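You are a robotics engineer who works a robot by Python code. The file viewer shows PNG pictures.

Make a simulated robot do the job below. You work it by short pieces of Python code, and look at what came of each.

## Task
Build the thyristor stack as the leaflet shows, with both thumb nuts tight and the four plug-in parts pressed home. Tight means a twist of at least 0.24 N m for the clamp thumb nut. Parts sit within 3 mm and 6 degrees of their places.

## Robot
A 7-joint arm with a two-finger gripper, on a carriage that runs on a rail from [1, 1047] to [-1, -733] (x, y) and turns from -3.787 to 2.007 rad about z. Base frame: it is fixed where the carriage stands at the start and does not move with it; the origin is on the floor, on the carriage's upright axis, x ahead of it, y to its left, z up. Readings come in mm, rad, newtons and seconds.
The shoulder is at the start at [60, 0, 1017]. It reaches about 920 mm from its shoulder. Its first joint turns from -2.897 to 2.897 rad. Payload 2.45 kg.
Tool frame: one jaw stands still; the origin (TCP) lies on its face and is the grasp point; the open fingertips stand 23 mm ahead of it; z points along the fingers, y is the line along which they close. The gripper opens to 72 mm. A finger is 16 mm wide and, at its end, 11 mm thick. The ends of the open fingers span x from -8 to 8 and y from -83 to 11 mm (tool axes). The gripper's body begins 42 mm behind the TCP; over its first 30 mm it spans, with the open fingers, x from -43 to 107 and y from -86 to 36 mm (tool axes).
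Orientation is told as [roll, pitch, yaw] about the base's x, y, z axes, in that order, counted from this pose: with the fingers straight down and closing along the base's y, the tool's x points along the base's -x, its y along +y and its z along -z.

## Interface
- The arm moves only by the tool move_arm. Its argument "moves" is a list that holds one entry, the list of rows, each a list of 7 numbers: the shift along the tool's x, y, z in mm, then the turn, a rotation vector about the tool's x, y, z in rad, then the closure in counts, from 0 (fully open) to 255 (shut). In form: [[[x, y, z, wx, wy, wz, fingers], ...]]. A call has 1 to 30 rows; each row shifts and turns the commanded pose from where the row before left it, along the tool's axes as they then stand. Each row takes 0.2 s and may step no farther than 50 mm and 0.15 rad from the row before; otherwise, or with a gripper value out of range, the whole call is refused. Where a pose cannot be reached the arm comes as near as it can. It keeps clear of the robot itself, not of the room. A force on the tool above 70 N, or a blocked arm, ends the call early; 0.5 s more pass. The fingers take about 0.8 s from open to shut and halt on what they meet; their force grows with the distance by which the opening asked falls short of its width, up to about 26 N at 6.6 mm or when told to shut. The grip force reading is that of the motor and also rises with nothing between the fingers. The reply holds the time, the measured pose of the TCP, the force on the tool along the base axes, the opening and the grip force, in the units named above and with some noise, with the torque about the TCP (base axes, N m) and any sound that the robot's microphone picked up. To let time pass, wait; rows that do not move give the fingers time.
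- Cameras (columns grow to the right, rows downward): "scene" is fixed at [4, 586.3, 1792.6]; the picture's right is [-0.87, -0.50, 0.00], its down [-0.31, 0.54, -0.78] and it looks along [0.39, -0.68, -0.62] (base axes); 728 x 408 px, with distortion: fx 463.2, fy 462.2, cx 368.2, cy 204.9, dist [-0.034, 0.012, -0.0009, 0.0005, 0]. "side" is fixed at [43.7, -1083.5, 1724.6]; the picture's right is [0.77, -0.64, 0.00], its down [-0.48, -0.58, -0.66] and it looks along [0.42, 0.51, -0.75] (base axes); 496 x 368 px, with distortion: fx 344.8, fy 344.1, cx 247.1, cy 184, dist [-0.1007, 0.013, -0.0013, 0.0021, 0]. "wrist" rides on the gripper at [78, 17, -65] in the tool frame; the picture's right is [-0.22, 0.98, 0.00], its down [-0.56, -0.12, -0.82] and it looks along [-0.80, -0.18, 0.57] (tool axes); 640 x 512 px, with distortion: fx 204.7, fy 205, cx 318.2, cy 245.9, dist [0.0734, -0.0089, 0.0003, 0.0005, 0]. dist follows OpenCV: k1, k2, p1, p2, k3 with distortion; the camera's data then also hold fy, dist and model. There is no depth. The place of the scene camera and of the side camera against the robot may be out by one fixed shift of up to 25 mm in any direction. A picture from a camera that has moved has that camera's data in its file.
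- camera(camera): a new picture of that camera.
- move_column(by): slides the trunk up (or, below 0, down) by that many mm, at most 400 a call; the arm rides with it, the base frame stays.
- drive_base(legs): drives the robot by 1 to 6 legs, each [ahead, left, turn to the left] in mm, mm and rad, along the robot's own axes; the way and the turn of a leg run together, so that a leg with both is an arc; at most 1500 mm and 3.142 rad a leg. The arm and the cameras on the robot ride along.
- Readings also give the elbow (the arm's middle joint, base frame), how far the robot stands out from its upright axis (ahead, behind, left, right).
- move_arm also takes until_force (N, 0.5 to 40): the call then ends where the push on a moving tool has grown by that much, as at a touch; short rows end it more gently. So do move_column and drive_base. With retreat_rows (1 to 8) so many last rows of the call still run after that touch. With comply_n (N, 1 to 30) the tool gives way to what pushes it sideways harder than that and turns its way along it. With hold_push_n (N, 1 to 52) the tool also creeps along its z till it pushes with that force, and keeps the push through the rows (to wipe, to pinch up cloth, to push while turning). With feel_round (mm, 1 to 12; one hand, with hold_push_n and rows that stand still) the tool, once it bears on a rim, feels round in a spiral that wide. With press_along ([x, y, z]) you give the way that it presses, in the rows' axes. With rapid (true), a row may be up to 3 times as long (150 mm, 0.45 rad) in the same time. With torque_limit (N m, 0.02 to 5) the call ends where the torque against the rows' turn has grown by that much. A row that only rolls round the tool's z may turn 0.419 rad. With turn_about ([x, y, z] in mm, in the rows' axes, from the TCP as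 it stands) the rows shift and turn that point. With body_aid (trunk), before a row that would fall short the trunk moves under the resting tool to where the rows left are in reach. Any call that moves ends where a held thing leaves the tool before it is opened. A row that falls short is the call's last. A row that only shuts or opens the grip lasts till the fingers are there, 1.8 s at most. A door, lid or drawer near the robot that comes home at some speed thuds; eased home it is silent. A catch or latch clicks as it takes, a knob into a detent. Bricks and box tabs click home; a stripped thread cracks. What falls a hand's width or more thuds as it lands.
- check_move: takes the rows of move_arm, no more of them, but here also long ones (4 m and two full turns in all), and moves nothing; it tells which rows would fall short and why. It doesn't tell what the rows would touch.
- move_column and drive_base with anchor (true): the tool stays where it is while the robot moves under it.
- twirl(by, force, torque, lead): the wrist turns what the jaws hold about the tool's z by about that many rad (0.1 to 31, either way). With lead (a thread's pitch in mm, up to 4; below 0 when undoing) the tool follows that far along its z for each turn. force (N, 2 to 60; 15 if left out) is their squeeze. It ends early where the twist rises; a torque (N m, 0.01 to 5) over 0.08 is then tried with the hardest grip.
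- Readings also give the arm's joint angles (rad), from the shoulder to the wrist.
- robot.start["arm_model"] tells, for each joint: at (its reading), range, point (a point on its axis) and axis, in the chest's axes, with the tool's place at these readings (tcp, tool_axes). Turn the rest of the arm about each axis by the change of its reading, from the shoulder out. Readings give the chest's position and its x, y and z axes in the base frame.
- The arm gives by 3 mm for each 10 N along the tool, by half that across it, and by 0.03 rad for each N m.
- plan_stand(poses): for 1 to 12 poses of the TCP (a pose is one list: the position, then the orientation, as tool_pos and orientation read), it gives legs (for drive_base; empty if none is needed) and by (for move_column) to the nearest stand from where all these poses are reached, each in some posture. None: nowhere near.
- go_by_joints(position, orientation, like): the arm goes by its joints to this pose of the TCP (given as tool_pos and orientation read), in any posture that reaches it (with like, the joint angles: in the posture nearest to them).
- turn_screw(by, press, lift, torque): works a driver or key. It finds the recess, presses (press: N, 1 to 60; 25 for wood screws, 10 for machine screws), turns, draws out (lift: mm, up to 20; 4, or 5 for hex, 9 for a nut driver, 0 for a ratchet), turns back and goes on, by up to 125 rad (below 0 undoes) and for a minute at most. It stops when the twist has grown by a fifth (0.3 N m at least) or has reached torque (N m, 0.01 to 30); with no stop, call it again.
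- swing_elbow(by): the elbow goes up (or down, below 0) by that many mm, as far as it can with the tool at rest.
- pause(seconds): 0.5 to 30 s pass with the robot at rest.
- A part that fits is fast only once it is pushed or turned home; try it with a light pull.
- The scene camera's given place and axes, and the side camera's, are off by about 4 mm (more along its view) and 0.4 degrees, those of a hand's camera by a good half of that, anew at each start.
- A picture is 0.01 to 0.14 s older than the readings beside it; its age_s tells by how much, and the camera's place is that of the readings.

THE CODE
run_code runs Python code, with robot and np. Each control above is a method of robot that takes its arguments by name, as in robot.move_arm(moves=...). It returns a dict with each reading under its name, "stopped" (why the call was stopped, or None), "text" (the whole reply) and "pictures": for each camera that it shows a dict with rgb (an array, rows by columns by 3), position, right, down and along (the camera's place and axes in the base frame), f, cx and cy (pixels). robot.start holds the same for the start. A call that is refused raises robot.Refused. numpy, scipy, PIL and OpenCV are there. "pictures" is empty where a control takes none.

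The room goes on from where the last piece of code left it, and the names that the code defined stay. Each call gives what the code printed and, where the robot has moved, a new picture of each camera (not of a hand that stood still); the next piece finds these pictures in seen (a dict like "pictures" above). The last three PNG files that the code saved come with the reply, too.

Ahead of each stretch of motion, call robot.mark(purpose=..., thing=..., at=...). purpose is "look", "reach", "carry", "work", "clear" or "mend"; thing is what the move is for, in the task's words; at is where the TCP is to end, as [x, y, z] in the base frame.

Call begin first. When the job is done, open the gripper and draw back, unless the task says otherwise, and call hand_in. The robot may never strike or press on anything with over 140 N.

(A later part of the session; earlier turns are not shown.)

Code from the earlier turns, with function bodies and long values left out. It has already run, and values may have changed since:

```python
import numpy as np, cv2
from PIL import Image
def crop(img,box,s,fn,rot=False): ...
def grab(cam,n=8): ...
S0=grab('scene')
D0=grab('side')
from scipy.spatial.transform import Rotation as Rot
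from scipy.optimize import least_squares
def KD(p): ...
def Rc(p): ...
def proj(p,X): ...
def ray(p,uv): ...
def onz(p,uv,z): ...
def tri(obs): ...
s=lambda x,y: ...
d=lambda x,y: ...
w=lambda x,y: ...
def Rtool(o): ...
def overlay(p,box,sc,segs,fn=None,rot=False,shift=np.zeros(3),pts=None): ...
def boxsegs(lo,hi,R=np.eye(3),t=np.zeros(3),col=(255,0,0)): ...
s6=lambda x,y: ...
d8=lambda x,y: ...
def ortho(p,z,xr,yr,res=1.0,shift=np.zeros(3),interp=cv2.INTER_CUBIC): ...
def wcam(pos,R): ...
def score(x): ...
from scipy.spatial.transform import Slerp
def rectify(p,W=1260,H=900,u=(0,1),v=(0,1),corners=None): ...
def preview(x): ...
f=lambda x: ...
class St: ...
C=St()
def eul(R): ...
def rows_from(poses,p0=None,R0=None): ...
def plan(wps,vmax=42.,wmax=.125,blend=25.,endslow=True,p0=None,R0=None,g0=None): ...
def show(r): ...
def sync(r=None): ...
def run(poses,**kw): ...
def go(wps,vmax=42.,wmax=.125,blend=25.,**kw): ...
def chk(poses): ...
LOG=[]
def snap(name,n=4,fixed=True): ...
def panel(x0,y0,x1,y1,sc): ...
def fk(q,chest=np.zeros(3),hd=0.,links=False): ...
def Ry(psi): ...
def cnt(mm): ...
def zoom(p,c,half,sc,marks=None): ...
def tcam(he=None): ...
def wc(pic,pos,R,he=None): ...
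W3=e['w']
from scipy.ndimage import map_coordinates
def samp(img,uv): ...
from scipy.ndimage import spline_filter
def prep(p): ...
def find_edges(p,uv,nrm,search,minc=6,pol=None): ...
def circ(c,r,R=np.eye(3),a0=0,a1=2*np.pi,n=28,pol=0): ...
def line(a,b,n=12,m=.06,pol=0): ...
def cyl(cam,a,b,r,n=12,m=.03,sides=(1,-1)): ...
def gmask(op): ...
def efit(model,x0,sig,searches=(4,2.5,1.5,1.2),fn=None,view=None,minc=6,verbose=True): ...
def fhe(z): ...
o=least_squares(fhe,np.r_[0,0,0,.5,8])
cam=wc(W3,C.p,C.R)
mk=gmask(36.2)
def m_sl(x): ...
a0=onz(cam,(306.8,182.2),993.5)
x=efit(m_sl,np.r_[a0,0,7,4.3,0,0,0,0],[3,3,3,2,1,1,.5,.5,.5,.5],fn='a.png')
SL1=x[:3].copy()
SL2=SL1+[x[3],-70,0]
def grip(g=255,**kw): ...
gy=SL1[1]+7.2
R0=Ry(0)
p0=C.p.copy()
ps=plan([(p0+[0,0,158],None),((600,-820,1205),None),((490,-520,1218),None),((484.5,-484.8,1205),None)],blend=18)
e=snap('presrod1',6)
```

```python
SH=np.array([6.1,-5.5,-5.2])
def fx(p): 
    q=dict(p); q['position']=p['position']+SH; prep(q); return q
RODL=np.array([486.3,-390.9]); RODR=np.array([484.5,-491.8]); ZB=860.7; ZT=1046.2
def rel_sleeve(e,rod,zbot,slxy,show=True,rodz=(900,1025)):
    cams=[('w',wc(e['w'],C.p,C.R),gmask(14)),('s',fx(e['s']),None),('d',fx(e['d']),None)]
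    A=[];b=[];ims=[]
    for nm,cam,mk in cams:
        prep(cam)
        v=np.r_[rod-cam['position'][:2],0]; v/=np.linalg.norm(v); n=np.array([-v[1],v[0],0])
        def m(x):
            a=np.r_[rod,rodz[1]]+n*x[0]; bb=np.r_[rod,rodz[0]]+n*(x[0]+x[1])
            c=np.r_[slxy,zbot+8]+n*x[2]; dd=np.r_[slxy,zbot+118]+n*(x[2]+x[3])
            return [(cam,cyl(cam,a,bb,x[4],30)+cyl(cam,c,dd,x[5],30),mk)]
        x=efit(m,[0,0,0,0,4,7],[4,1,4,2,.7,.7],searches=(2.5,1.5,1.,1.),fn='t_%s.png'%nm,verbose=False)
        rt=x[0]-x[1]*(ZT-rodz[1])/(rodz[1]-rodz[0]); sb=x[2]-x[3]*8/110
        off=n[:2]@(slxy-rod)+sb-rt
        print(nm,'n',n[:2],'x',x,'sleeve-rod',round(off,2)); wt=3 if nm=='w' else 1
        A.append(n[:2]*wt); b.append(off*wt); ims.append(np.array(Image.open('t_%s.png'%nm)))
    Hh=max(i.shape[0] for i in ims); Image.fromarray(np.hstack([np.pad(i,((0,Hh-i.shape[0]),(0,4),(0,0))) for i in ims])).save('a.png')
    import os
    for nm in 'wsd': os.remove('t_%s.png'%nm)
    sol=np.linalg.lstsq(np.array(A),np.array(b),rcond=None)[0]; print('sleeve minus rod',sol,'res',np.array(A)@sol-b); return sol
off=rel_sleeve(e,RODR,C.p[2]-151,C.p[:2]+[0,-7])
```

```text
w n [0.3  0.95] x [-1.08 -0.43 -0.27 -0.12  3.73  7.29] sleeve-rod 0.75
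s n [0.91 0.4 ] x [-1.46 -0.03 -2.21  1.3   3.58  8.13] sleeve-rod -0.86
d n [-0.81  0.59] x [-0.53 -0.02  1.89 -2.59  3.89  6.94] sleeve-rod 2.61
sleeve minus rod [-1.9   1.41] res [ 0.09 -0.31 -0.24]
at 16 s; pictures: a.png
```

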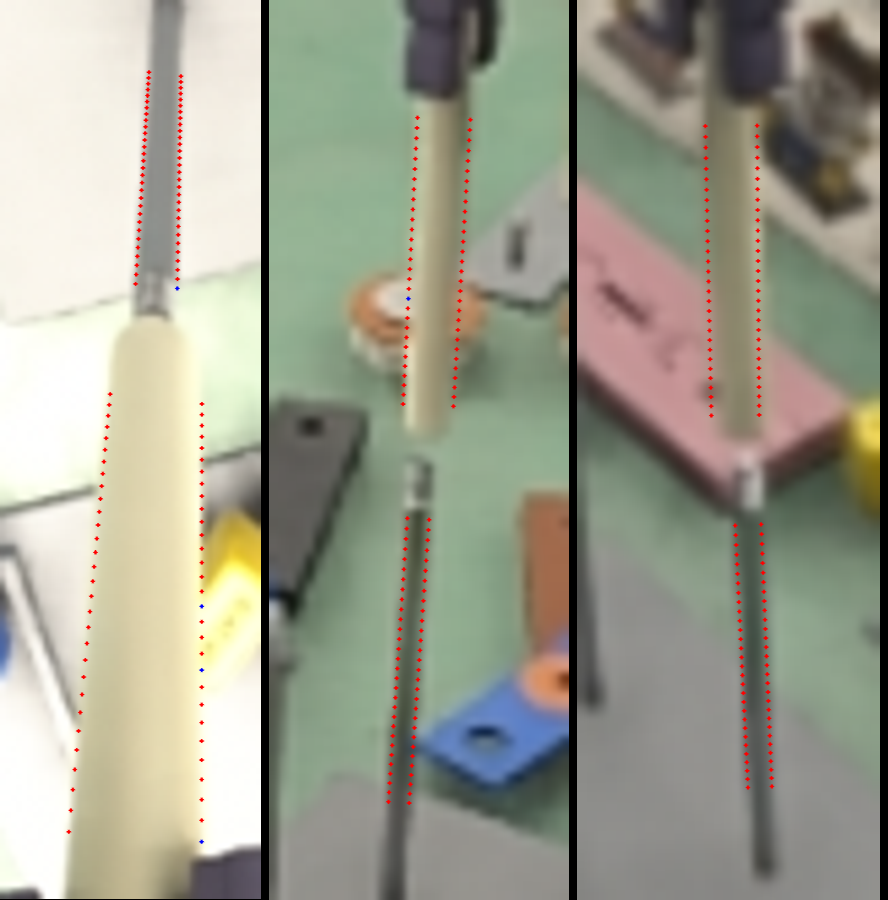

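```python
def rot_to_z(ax):
    ax=np.array(ax,float); ax/=np.linalg.norm(ax); v=np.cross(ax,[0,0,1]); return Rot.from_rotvec(v).as_matrix()
def about(piv,dR,dt=(0,0,0)):
    piv=np.array(piv,float); return piv+dR@(C.p-piv)+np.array(dt,float), dR@C.R
piv=C.p+[-2.9,-5.4,-151]
q,Q=about(piv,rot_to_z([.019,-.011,1]),[1.9,-1.4,-4])
run([(q,Q,255),(q,Q,255)]); e=snap('presrod1b',6)
off=rel_sleeve(e,RODR,C.p[2]-151,C.p[:2]+[0,-7])
```

```text
t 16.7 pos [483.3, -485.6, 1202.7] ori [-0.009, -0.019, 0.001] F [0.0, 0.2, -0.3]  T [-0.01, 0.0, 0.03] open 13.9 gf 25.6 stop: None
   >> ["joints allow a turn about the tool's z of: [3.142, -3.142]"]
   err [-0.23 -1.06  1.74] [ 0.002  -0.      0.0009] q [-0.328, 0.272, 0.169, 1.459, -0.574, 1.681, -0.002]
cam in tool [ 77.15  18.49 -65.55] [ 0.0037  0.0036 -0.0021]
w n [0.3  0.95] x [-1.02 -0.46 -1.13  0.52  3.77  7.18] sleeve-rod -0.27
s n [0.91 0.4 ] x [-1.47 -0.05 -0.86  0.09  3.58  7.94] sleeve-rod -0.19
d n [-0.81  0.59] x [-0.52 -0.03  0.19 -0.77  3.87  6.66] sleeve-rod 1.7
sleeve minus rod [-1.18  0.18] res [ 0.25 -0.82 -0.64]
at 17 s; pictures: scene, wrist, side, a.png
```

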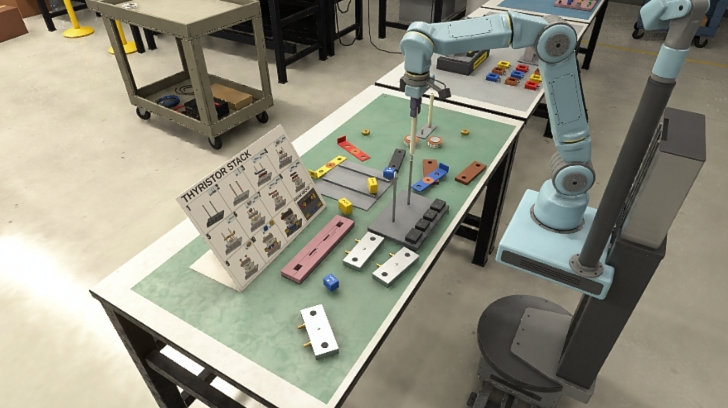

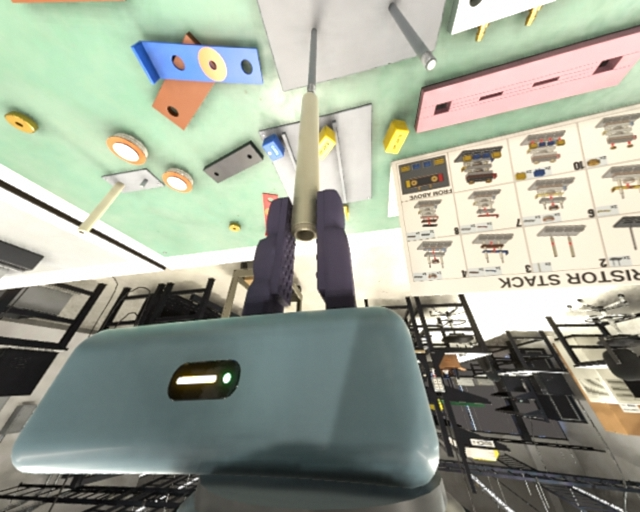

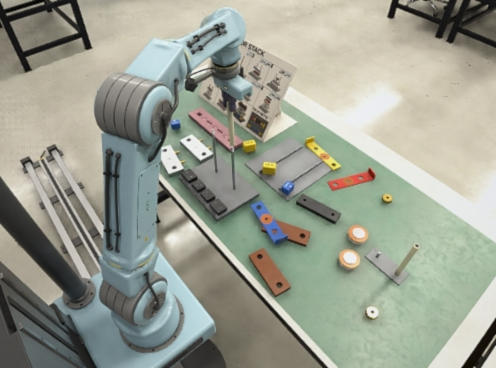

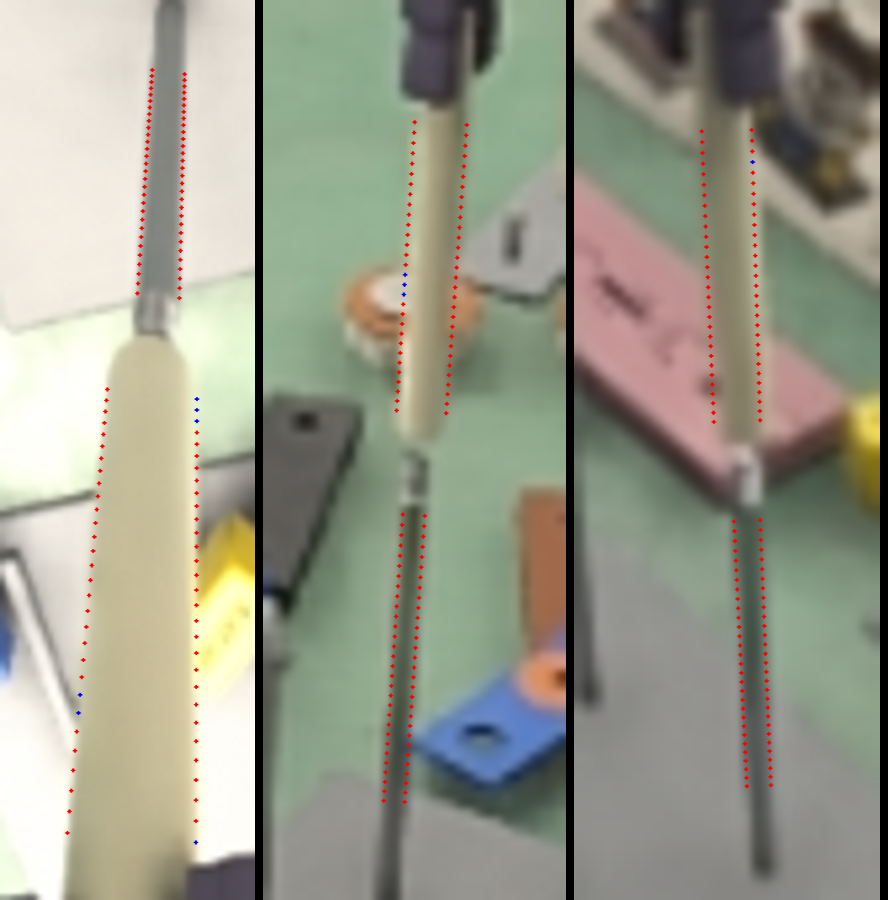

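```python
p0=C.p+[0.9,0,0]
r=run([(p0+[0,0,-dz],C.R,255) for dz in (1,3,5,7,9,12,16,20,25)],until_force=3)
```

```text
t 18.6 pos [485.9, -485.2, 1192.5] ori [-0.009, -0.019, 0.001] F [-0.5, -0.2, -0.2]  T [-0.01, -0.05, -0.01] open 13.9 gf 26.5 stop: stopped in row 7: the force on the tool changed by as much as was asked; the commanded pose now lies on the row's line, as far along as the tool got
   >> ["joints allow a turn about the tool's z of: [3.142, -3.142]", "stopped in row 7: the force on the tool changed by as much as was asked; the commanded pose now lies on the row's line, as far along as the tool got"]
at 19 s; pictures: scene, wrist, side
```

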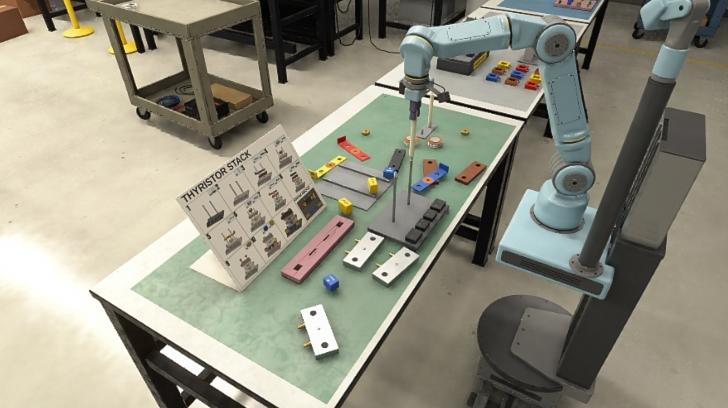

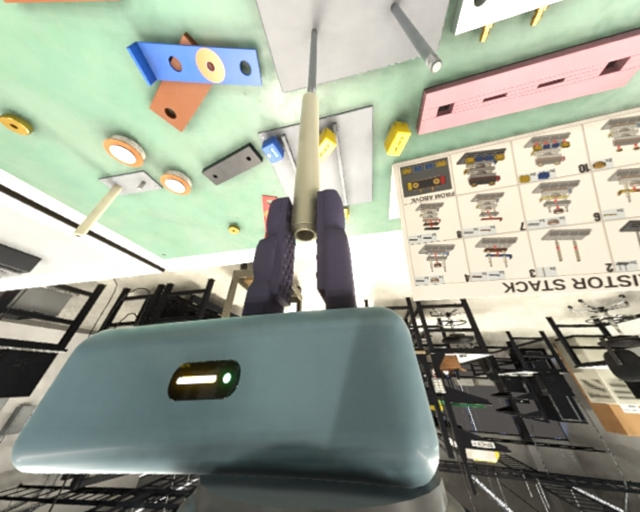

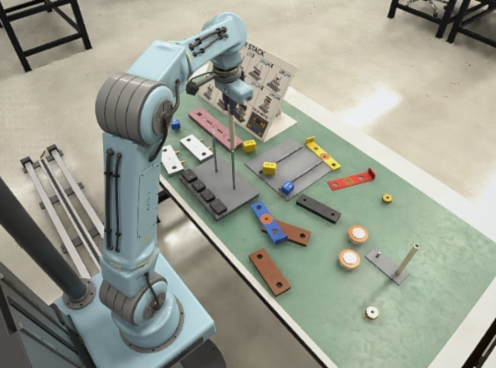

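```python
import re
def run(poses,**kw):
    r=None
    for i in range(0,len(poses),30):
        ch=poses[i:i+30]; start=(C.p.copy(),C.R.copy(),C.g)
        r=robot.move_arm(moves=[rows_from(ch)],**kw)
        C.p,C.R,C.g=ch[-1][0].copy(),ch[-1][1].copy(),int(round(ch[-1][2]))
        r['text']=re.sub(r"joints allow.*\n?","",r['text'])
        if r['stopped']: r['text']=r['text'].replace(r['stopped'],'')
        show(r)
        if r['stopped']:
            m=re.search(r'row (\d+)',r['stopped'])
            if m and "row's line" in r['stopped']:
                k=int(m.group(1))-1; a=([start]+list(ch))[k]; b=ch[k]; dv=b[0]-a[0]
                u=(np.array(r['tool_pos'])-a[0])@dv/max(dv@dv,1e-9)
                C.p=a[0]+u*dv; C.R=Slerp([0,1],Rot.from_matrix([a[1],b[1]]))(np.clip(u,0,1)).as_matrix(); C.g=int(round(b[2]))
            else: sync(r)
            print('   cmd now',C.p); break
        print('   err',np.array(r['tool_pos'])-C.p,np.array2string(Rot.from_matrix(Rtool(r['orientation'])@C.R.T).as_rotvec(),precision=4),'q',r['joint angles'])
    return r
C.p=np.array([p0[0],p0[1],1191.2]); C.R=Q.copy()
e=snap('rod1c',6)
off=rel_sleeve(e,RODR,C.p[2]-151,C.p[:2]+[0,-7],rodz=(890,1020))
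ims=[np.vstack([zoom(L_['w'],(310,92),20,10),zoom(L_['w'],(305,232),20,10)]) for L_ in LOG[-3:]]
Image.fromarray(np.hstack(ims)).save('b.png')
```

```text
cam in tool [ 78.66  17.99 -65.17] [ 0.0016  0.0034 -0.0023]
w n [0.31 0.95] x [-0.47 -0.44 -0.96  0.32  3.8   7.2 ] sleeve-rod -0.38
s n [0.91 0.4 ] x [-1.4  -0.17 -0.25 -0.74  3.62  7.65] sleeve-rod 1.21
d n [-0.81  0.59] x [-0.56 -0.05 -1.42  1.63  3.79  5.88] sleeve-rod -0.78
sleeve minus rod [ 1.02 -0.67] res [ 0.17 -0.55 -0.43]
at 19 s; pictures: a.png, b.png
```

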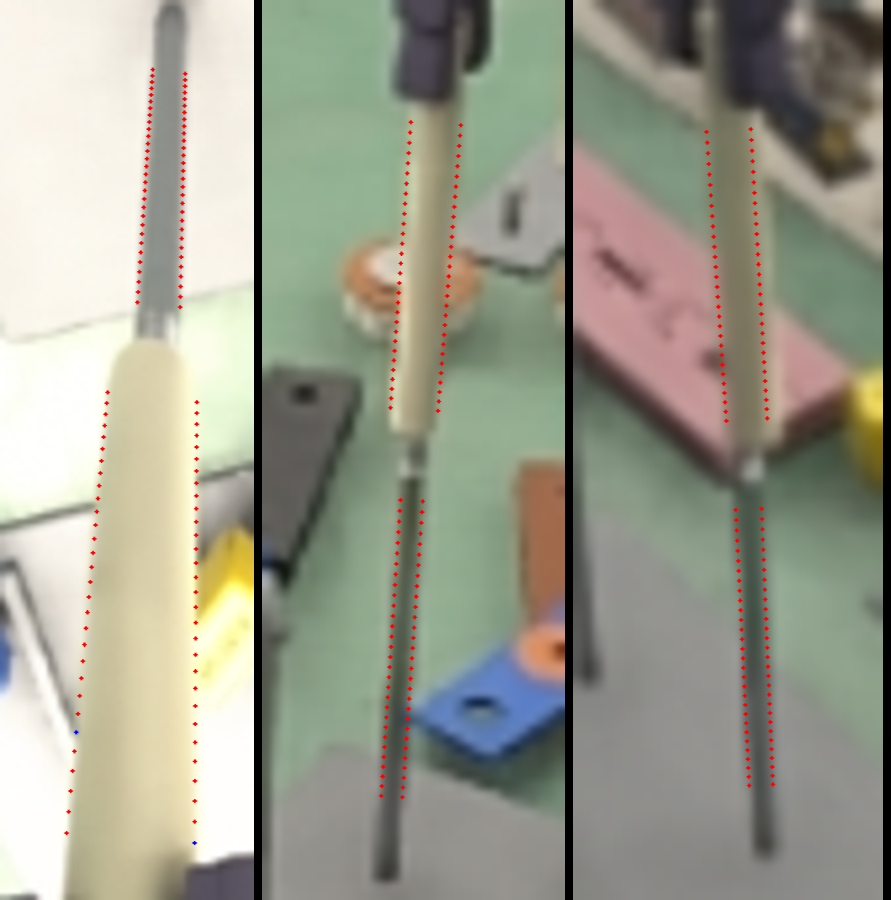

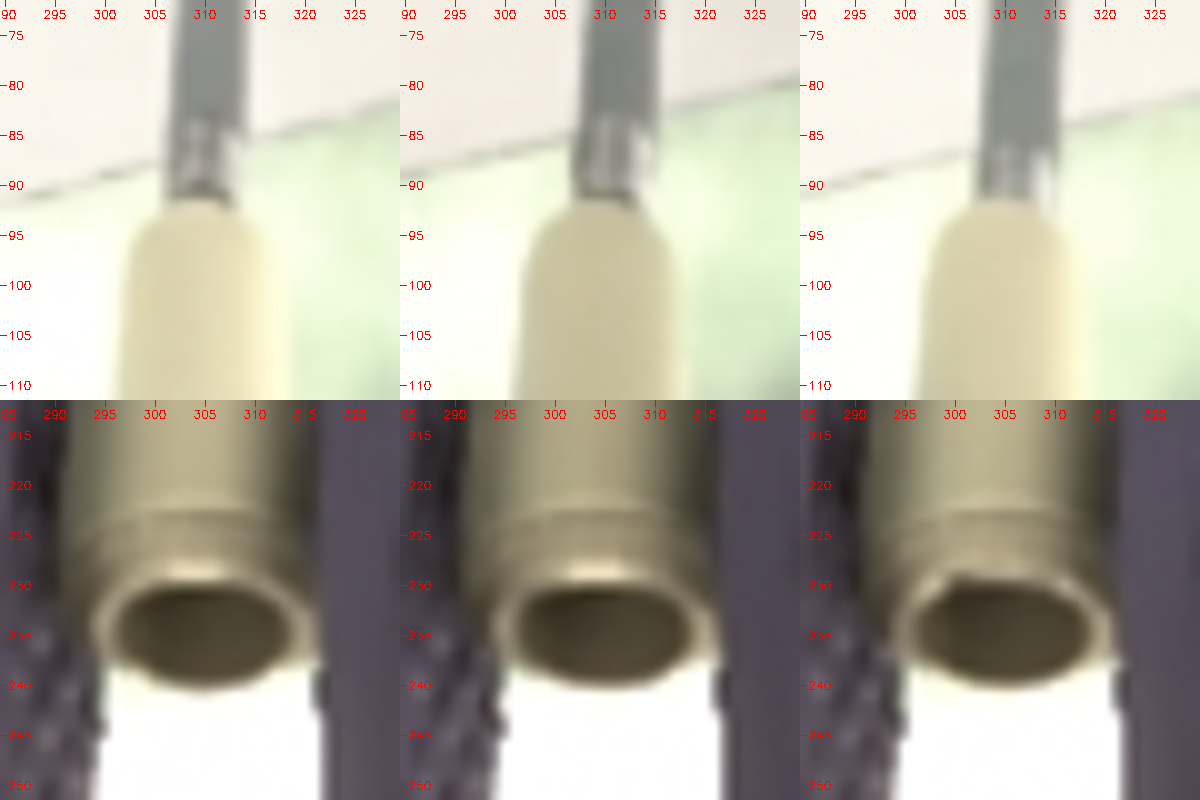

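```python
p0=C.p+[-0.6,0.4,0]
zs=[1189,1186,1181,1173,1160,1130,1100,1070,1040,1020,1014,1011,1008,1005]
r=run([(np.array([p0[0],p0[1],z]),C.R,255) for z in zs],until_force=5)
```

```text
t 19.6 pos [485.4, -484.8, 1192.1] ori [-0.01, -0.018, 0.001] F [0.1, 0.4, -0.9]  T [-0.01, 0.01, -0.01] open 13.9 gf 25.4 stop: stopped in row 3: the force on the tool changed by as much as was asked; the commanded pose now lies on the row's line, as far along as the tool got
   >> ['']
   cmd now [ 483.83 -484.14 1192.1 ]
at 20 s; pictures: scene, wrist, side
```

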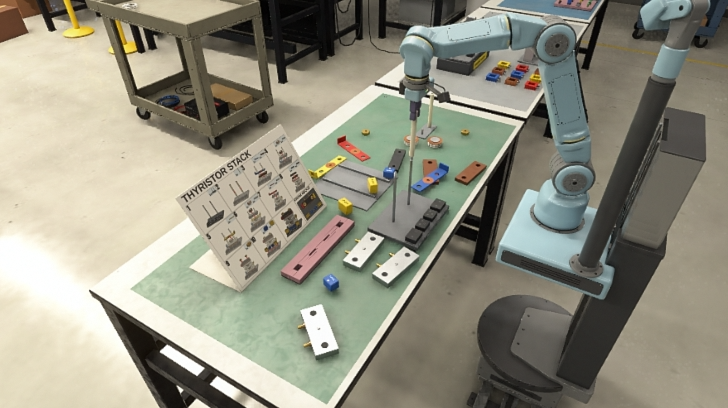

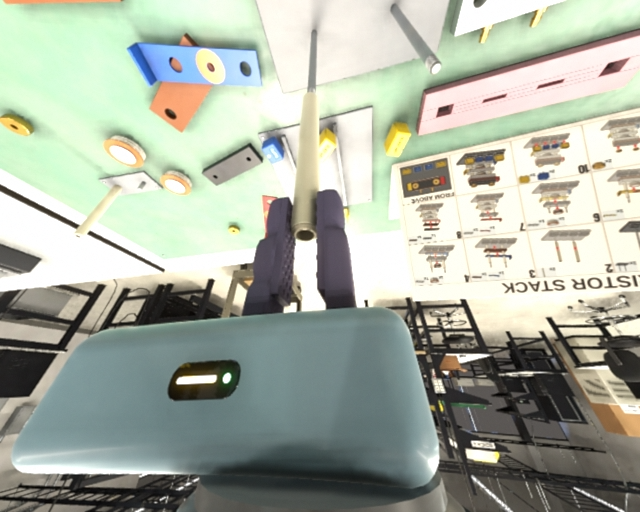

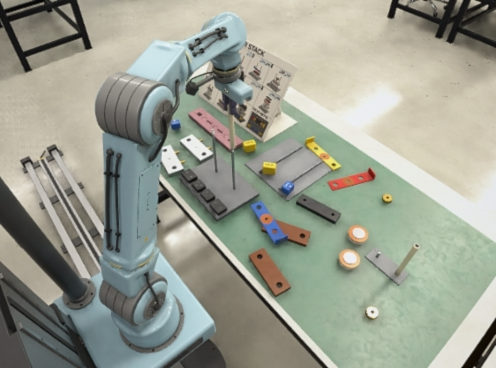

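```python
C.p[2]=1190.8
e=snap('rod1d',8)
off=rel_sleeve(e,RODR,C.p[2]-151,C.p[:2]+[0,-7],rodz=(890,1020))
W=e['w']
a=np.hstack([zoom(W,(312,88),22,14),zoom(W,(432,64),22,14),zoom(W,(314,33),22,14)])
b=np.hstack([zoom(W,(396,12),22,14),zoom(e['s'],(412,156),11,28),zoom(e['d'],(232,149),11,28)])
Image.fromarray(np.vstack([a,b])).save('b.png')
```

```text
cam in tool [ 78.73  17.83 -65.11] [ 0.0007  0.0029 -0.0024]
w n [0.31 0.95] x [-0.38 -0.36 -0.62 -0.03  3.79  7.05] sleeve-rod 0.11
s n [0.91 0.4 ] x [-1.41 -0.16 -0.27 -0.75  3.62  7.77] sleeve-rod 0.82
d n [-0.81  0.59] x [-0.54 -0.06 -2.67  1.62  3.79  7.05] sleeve-rod -1.34
sleeve minus rod [ 1.24 -0.3 ] res [-0.06  0.19  0.15]
at 20 s; pictures: a.png, b.png
```

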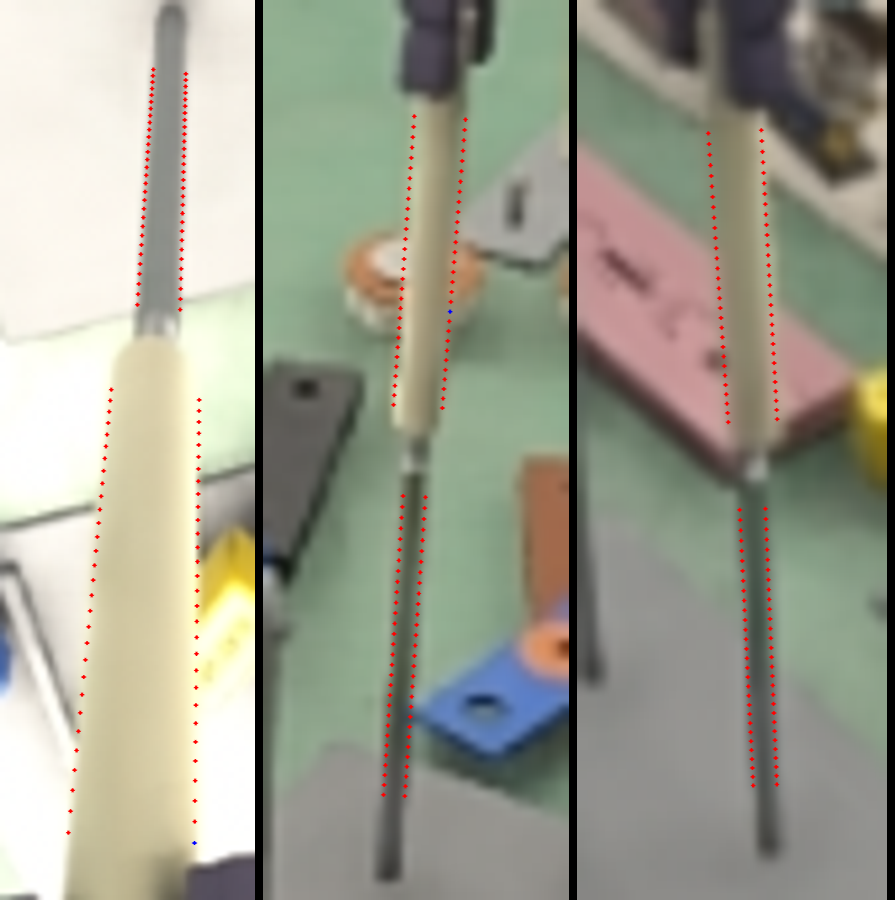

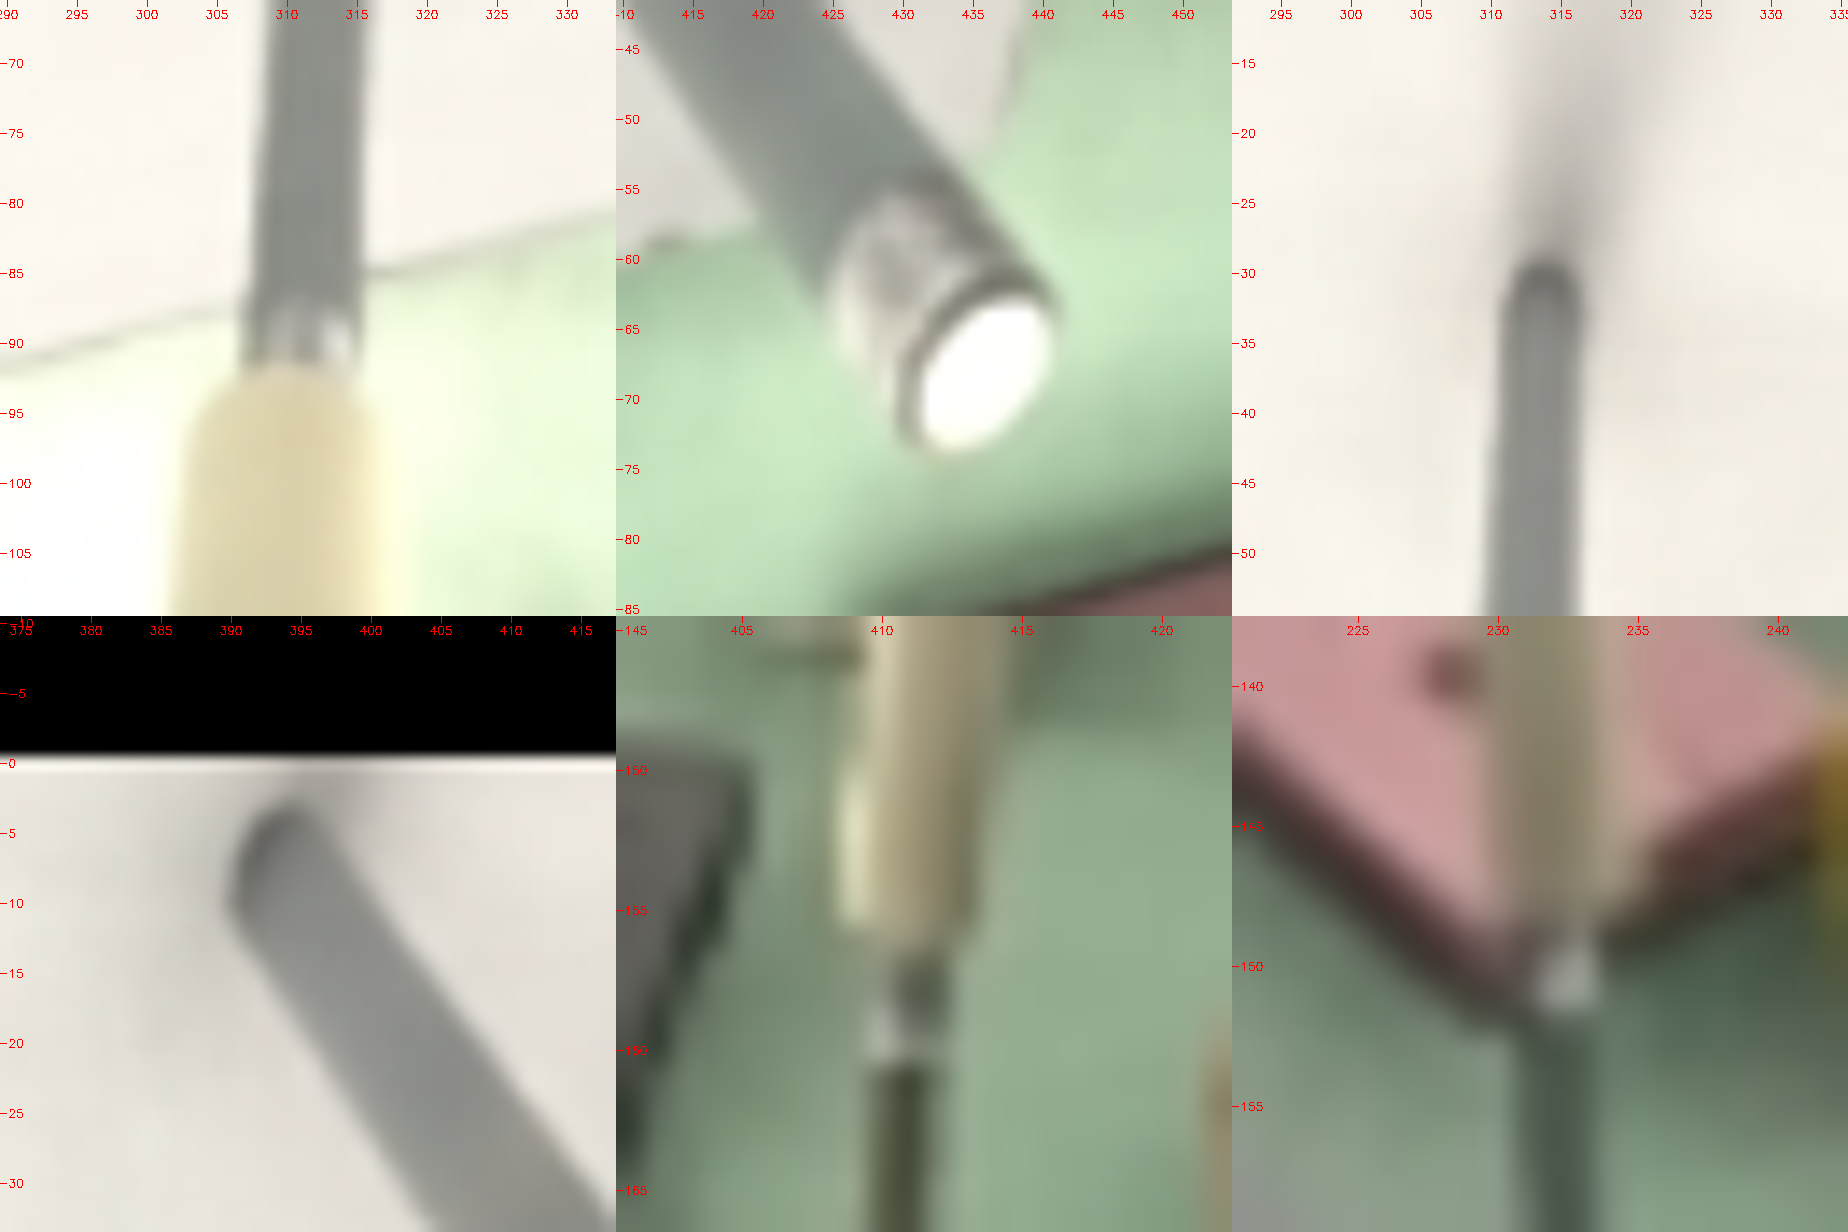

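```python
def Rz(a): return Rot.from_euler('z',a).as_matrix()
STK=np.array([485.4,-441.35,860.7]); SYAW=-np.arctan2(1.8,100.9); HROD=185.5
def S2W(v): return STK+Rz(SYAW)@np.array(v,float)
def pert(p,R,x): return p+x[:3], Rot.from_rotvec(x[3:6]).as_matrix()@R
def arc_to(cam,c,r,half=1.2,n=10,far=False):
    v=cam['position']-c; a=np.arctan2(v[1],v[0])+(np.pi if far else 0); return circ(c,r,a0=a-half,a1=a+half,n=n)
def fit_rods_w(e,p,R,fn=None):
    prep(e['w']); mk=gmask(14)
    def m(x):
        cam=wc(e['w'],*pert(p,R,x)); cs=[]
        for sy in (50,-50):
            b=S2W((0,sy,0)); cs+=cyl(cam,b+[0,0,5],b+[0,0,160],x[6],20)+[arc_to(cam,b,x[6])]
        cs.append(circ(S2W((0,50,HROD+x[8])),x[7],n=20))
        return [(cam,cs,mk)]
    return efit(m,[0,0,0,0,0,0,3.8,3.1,0],[3,3,3,.003,.003,.01,.3,.4,.3],searches=(3,2,1.2,1.),fn=fn)
cmds={'presrod1':(np.array([484.5,-484.8,1205]),R0),'presrod1b':(q,Q),'rod1c':(q+[.9,0,-9.8],Q),'rod1d':(C.p,Q)}
for L_ in LOG[-4:]:
    p_,R_=cmds[L_['name']]; x=fit_rods_w(L_,p_,R_,'a.png'); cam=wc(L_['w'],*pert(p_,R_,x)); L_['cam']=cam
    # sleeve tip arc
    def m2(z):
        c=S2W((0,-50,HROD))+[z[0],z[1],0]+np.array([0,0,(p_[2]+x[2])-zc])
        return [(cam,[arc_to(cam,c,5.35,.7,10)]+cyl(cam,c+[0,0,6],c+[0,0,30],7.05,8),None)]
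    zc=globals().get('zc',1191.5)
    print(L_['name'],'true tcp',p_+x[:3]); z=efit(m2,[0,0],[3,3],searches=(2.5,1.5,1),fn='b.png')
```

```text
fit [-0.491  1.457  3.468  0.001 -0.005  0.005  3.779  3.007 -0.014] 
 sd [0.241 0.188 0.322 0.001 0.001 0.002 0.03  0.049 0.282] n 120 med 0.06
presrod1 true tcp [ 484.01 -483.34 1208.47]
fit [-3.213  1.775] 
 sd [0.141 0.067] n 19 med 0.08
fit [-1.442  1.493  3.618  0.002 -0.003  0.004  3.811  3.127  0.055] 
 sd [0.235 0.182 0.311 0.001 0.001 0.001 0.029 0.048 0.28 ] n 120 med 0.07
presrod1b true tcp [ 482.09 -483.05 1204.58]
fit [-4.031  1.093] 
 sd [0.089 0.071] n 20 med 0.12
fit [-0.652  0.654  3.352  0.002 -0.002  0.005  3.817  3.05   0.029] 
 sd [0.222 0.173 0.301 0.001 0.001 0.001 0.028 0.048 0.278] n 120 med 0.07
rod1c true tcp [ 483.78 -483.89 1194.51]
fit [-1.596  0.142] 
 sd [0.084 0.069] n 26 med 0.17
fit [-0.752  0.653  3.106  0.002 -0.002  0.004  3.807  3.086  0.002] 
 sd [0.223 0.173 0.301 0.001 0.001 0.001 0.028 0.047 0.278] n 120 med 0.07
rod1d true tcp [ 483.08 -483.49 1193.91]
fit [-2.216  0.87 ] 
 sd [0.086 0.064] n 25 med 0.12
at 20 s; pictures: a.png, b.png
```

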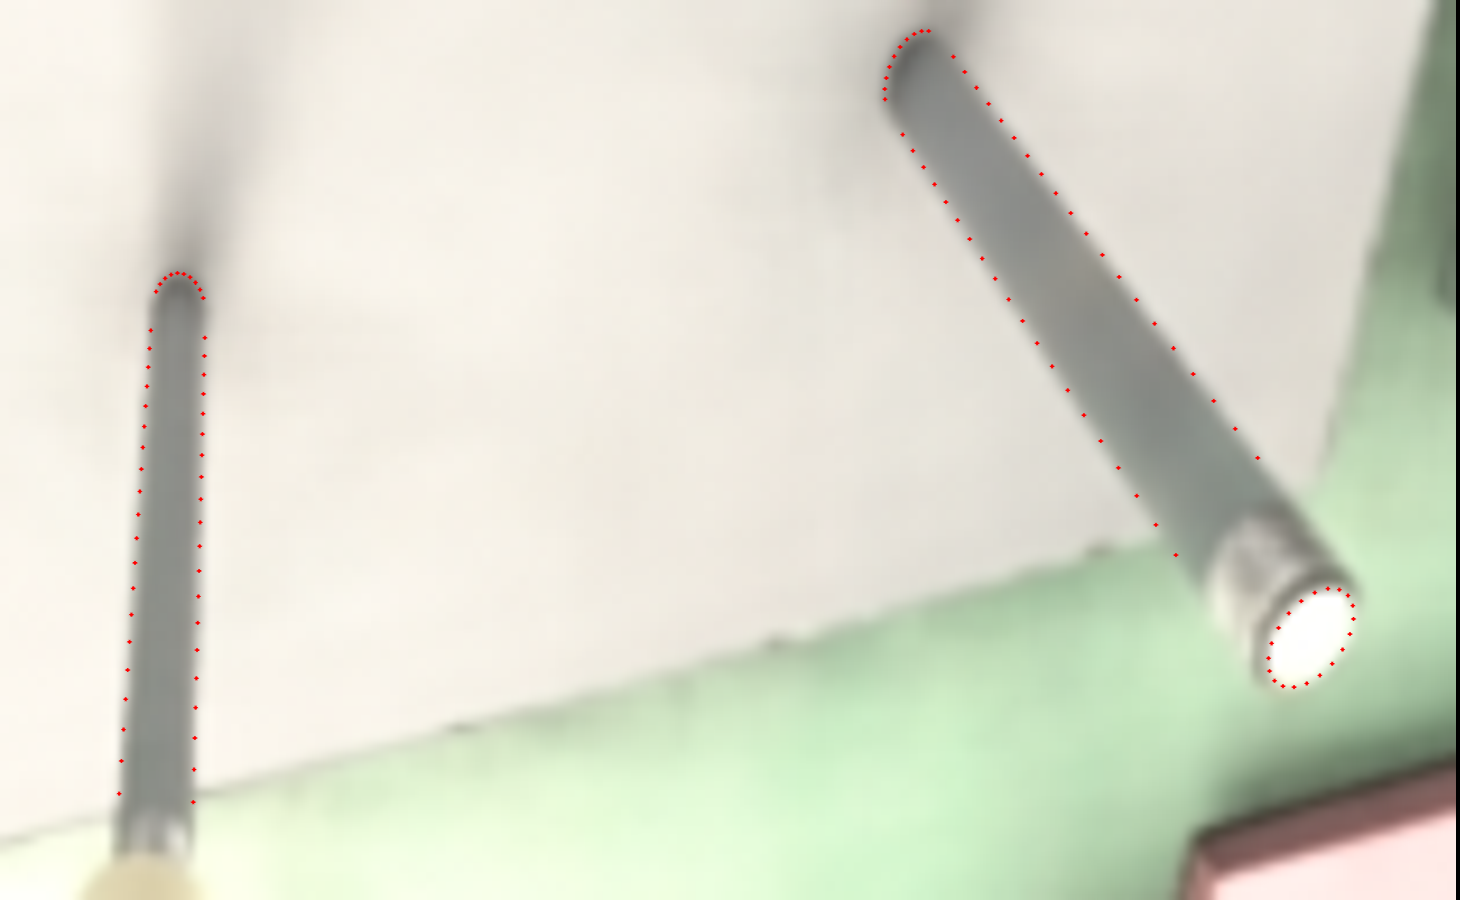

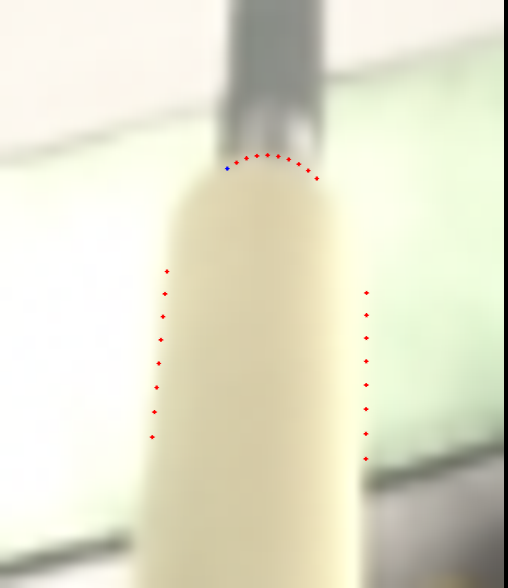

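```python
# calibrate fixed cameras' small offsets on the two rods (start pictures: both rods free)
def fixed_on_rods(pic,fn=None):
    base=fx(pic)
    def mk(x):
        c=dict(base); c['position']=base['position']+x[0]*Rc(base)[0]+x[1]*Rc(base)[1]; return c
    def m(x):
        cam=mk(x); cs=[]
        for sy in (50,-50):
            b=S2W((0,sy,0)); cs+=cyl(cam,b+[0,0,10],b+[0,0,160],x[2],20)+[arc_to(cam,b,x[2],.7,5),arc_to(cam,b+[0,0,HROD],3.3,.6,5,far=True)]
        return [(cam,cs,None)]
    x=efit(m,[0,0,3.8],[3,3,.3],searches=(1.5,1.2,1.),fn=fn); return mk(x)['position']
POS_S=fixed_on_rods(LOG[3]['s']); POS_D=fixed_on_rods(LOG[0]['d']); print(POS_S-S0['position'],POS_D-D0['position'])
def fxx(e):
    a=dict(e['s'],position=POS_S); b=dict(e['d'],position=POS_D); prep(a); prep(b); return a,b
for L_ in LOG[-4:]:
    cs_,cd_=fxx(L_); cw=L_['cam']; p_,R_=cmds[L_['name']]
    def m3(z):
        c=S2W((0,-50,HROD))+z[:3]; ax=R_@np.array([z[3],z[4],-1]); out=[]
        for cam,mk in ((cw,gmask(14)),(cs_,None),(cd_,None)):
            out.append((cam,[arc_to(cam,c,z[5],1.2,14)]+cyl(cam,c+ax*3,c+ax*115,7.05,24),mk))
        return out
    print(L_['name']); z=efit(m3,[0,0,p_[2]-1194,-.015,-.009,6.8],[3,3,4,.01,.01,.3],searches=(2,1.5,1),fn='b.png')
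```

```text
fit [-1.436 -1.159  3.767] 
 sd [0.11  0.244 0.102] n 99 med 0.11
fit [-0.632  1.272  3.743] 
 sd [0.118 0.23  0.108] n 98 med 0.1
[ 7.71 -5.41 -4.29] [ 5.01 -5.83 -6.04]
presrod1
fit [-1.072  0.834 11.962 -0.009 -0.002  6.494] 
 sd [0.171 0.095 0.371 0.003 0.001 0.184] n 185 med 0.32
presrod1b
fit [ 0.07  -0.765  8.015 -0.009 -0.001  6.952] 
 sd [0.173 0.095 0.399 0.003 0.001 0.166] n 181 med 0.32
rod1c
fit [ 1.262 -0.503 -7.321 -0.01  -0.011  6.299] 
 sd [0.175 0.1   0.459 0.003 0.001 0.211] n 173 med 0.34
rod1d
fit [ 1.022 -0.608 -2.376 -0.007 -0.005  6.985] 
 sd [0.174 0.094 0.395 0.003 0.001 0.18 ] n 175 med 0.3
at 20 s; pictures: b.png
```

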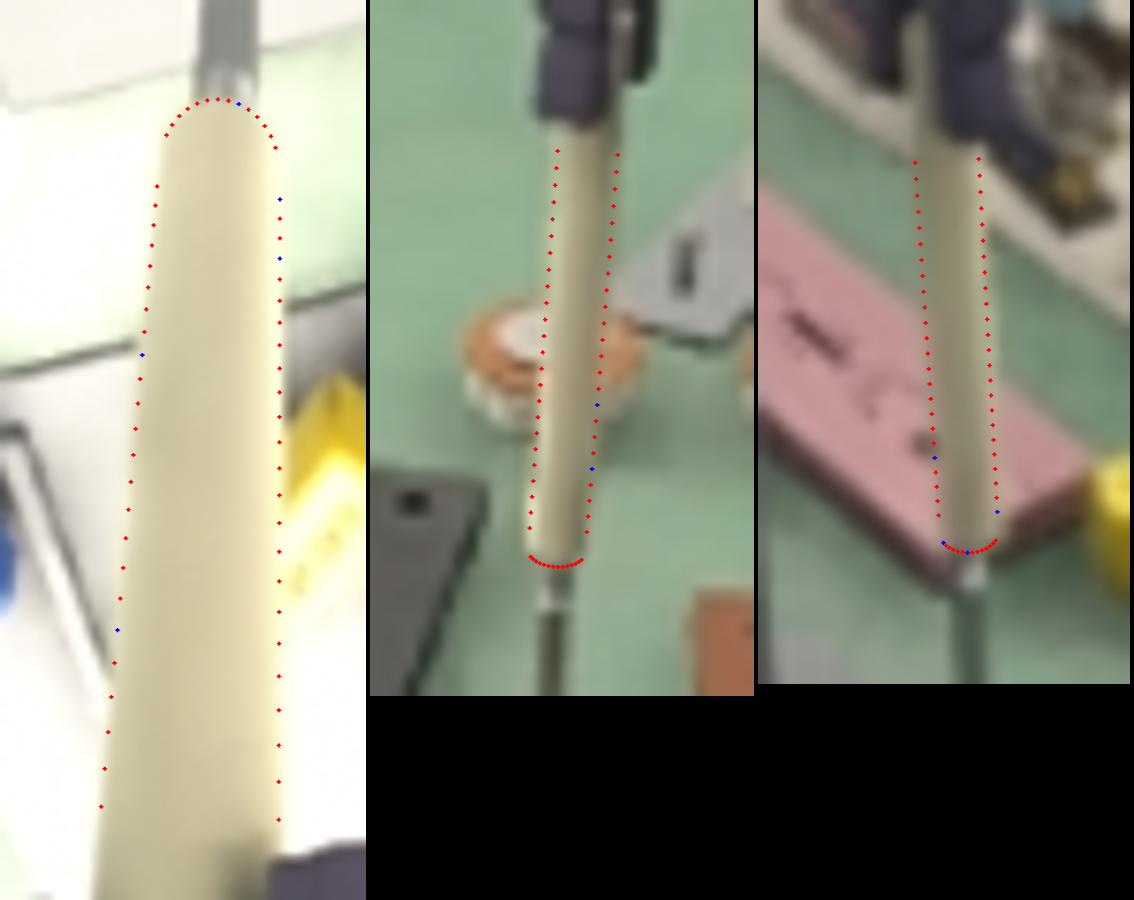

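```python
p0=C.p+[-1.1,0.4,0]
zs=[1191.6,1190.5,1188,1185,1180,1170,1150,1120,1090,1060,1035,1020,1014,1011,1008,1005,1002]
r=run([(np.array([p0[0],p0[1],z]),C.R,255) for z in zs],until_force=5)
```

```text
t 24.4 pos [484.4, -485.1, 1108.9] ori [-0.012, -0.018, 0.001] F [2.2, -1.9, -0.7]  T [-0.07, -0.03, 0.04] open 13.9 gf 26.1 stop: stopped in row 9: the force on the tool changed by as much as was asked; the commanded pose now lies on the row's line, as far along as the tool got
   >> ['']
   cmd now [ 482.73 -483.74 1108.9 ]
at 24 s; pictures: scene, wrist, side
```

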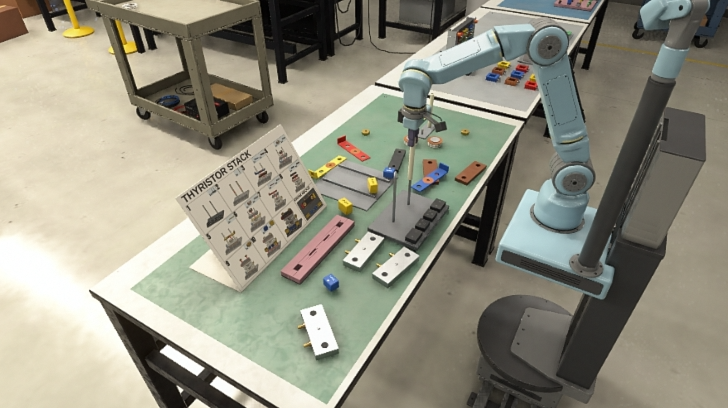

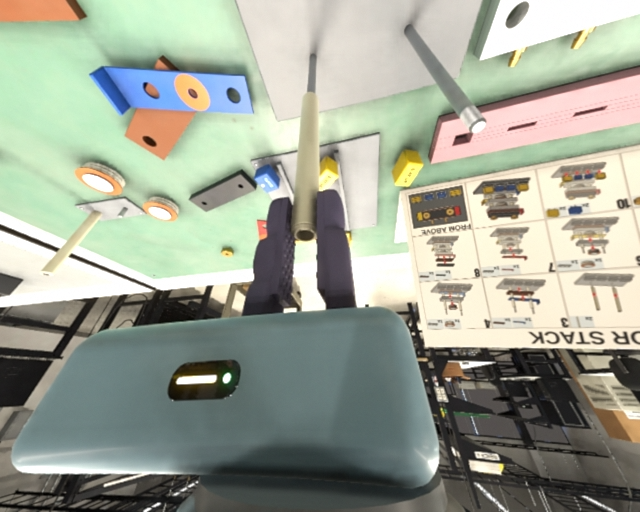

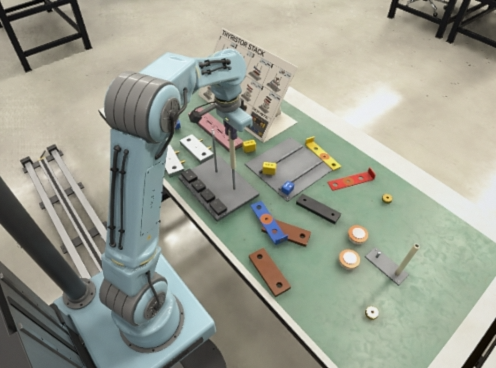

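```python
p0=C.p+[0.9,-0.7,0]
zs=[1100,1070,1040,1020,1014,1011,1009,1007,1005,1003]
r=run([(np.array([p0[0],p0[1],z]),C.R,255) for z in zs],until_force=9)
```

```text
t 29.9 pos [486.3, -486.9, 1007.5] ori [-0.007, -0.021, 0.002] F [2.4, 0.4, 0.0]  T [0.06, -0.04, 0.01] open 13.9 gf 26.0 stop: stopped in row 10: the force on the tool changed by as much as was asked; the commanded pose now lies on the row's line, as far along as the tool got
   >> ['']
   cmd now [ 483.63 -484.44 1007.5 ]
at 30 s; pictures: scene, wrist, side
```

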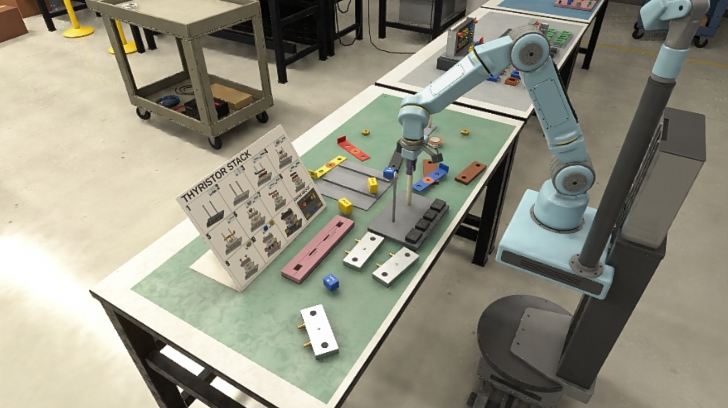

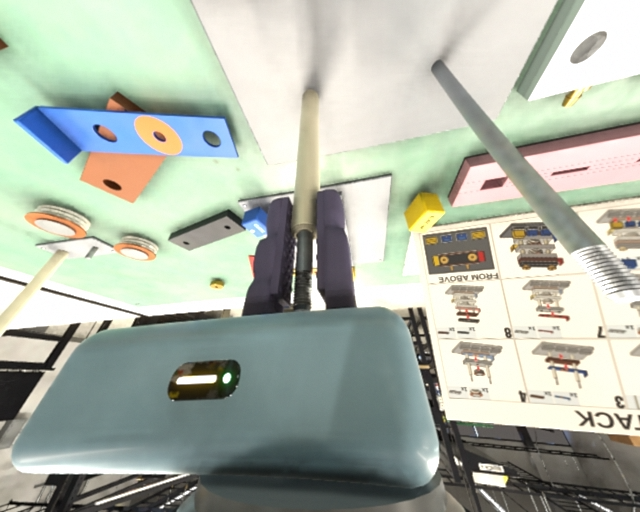

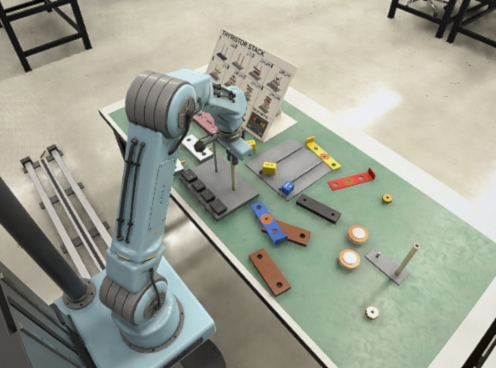

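```python
e=snap('sl1seated',4); e['cmd']=(C.p.copy(),C.R.copy())
C.p=C.p+[1.0,-1.0,-0.5]
robot.mark(purpose='clear',thing='first sleeve',at=[484.5,-482,1085])
p0=C.p.copy()
run([(p0,C.R,cnt(26)),(p0+[0,1.5,0],C.R,cnt(32))])
robot.mark(purpose='reach',thing='second sleeve',at=[648.4,-1010.6,994.7])
ps=plan([(p0+[0,3,85],C.R,cnt(34)),((600,-850,1085),R0,cnt(34)),((648.4,-1008,1055),R0,cnt(34)),((648.4,-1008,1032),R0,cnt(34))],blend=18)
run(ps); e=snap('presl2',4,fixed=False); W=e['w']; prep(W)
cam=wc(W,C.p,C.R); mk=gmask(34)
def m_sl(x):
    c=x[:3]; bot=c+[x[3],x[4],-150]
    return [(cam,[circ(c,x[5])]+cyl(cam,c+(bot-c)*.04,bot,7.15,16)+[arc_to(cam,bot,7.1,1.0)],mk)]
x=efit(m_sl,np.r_[SL2,0,0,4.25],[3,3,1.,1,1,.2],searches=(5,2.5,1.5,1.2),fn='a.png')
```

```text
cam in tool [ 78.19  18.1  -66.28] [ 0.0016  0.0038 -0.0028]
t 31.2 pos [485.2, -484.4, 1008.4] ori [-0.009, -0.019, 0.002] F [0.3, -0.1, 0.3]  T [-0.01, 0.02, 0.0] open 32.2 gf 0.1 stop: None
   err [ 0.57 -0.46  1.4 ] [ 0.002  -0.      0.0019] q [-0.337, 0.426, 0.155, 1.859, -0.375, 0.995, 0.291]
t 35.1 pos [649.3, -1008.2, 1031.7] ori [0.003, 0.003, 0.003] F [-0.6, -0.3, -0.4]  T [-0.01, 0.02, -0.01] open 34.1 gf 0.0 stop: None
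   err [ 0.9 -0.2 -0.3] [0.003 0.003 0.003] q [0.49, 0.908, -0.019, 0.853, -0.482, 1.656, -1.002]
cam in tool [ 77.54  17.33 -64.42] [-0.0024  0.0014 -0.0023]
fit [  649.279 -1019.204   993.485     0.016    -1.452     4.408] 
 sd [0.485 0.18  0.623 0.332 0.163 0.048] n 69 med 0.13
at 35 s; pictures: scene, wrist, side, a.png
```

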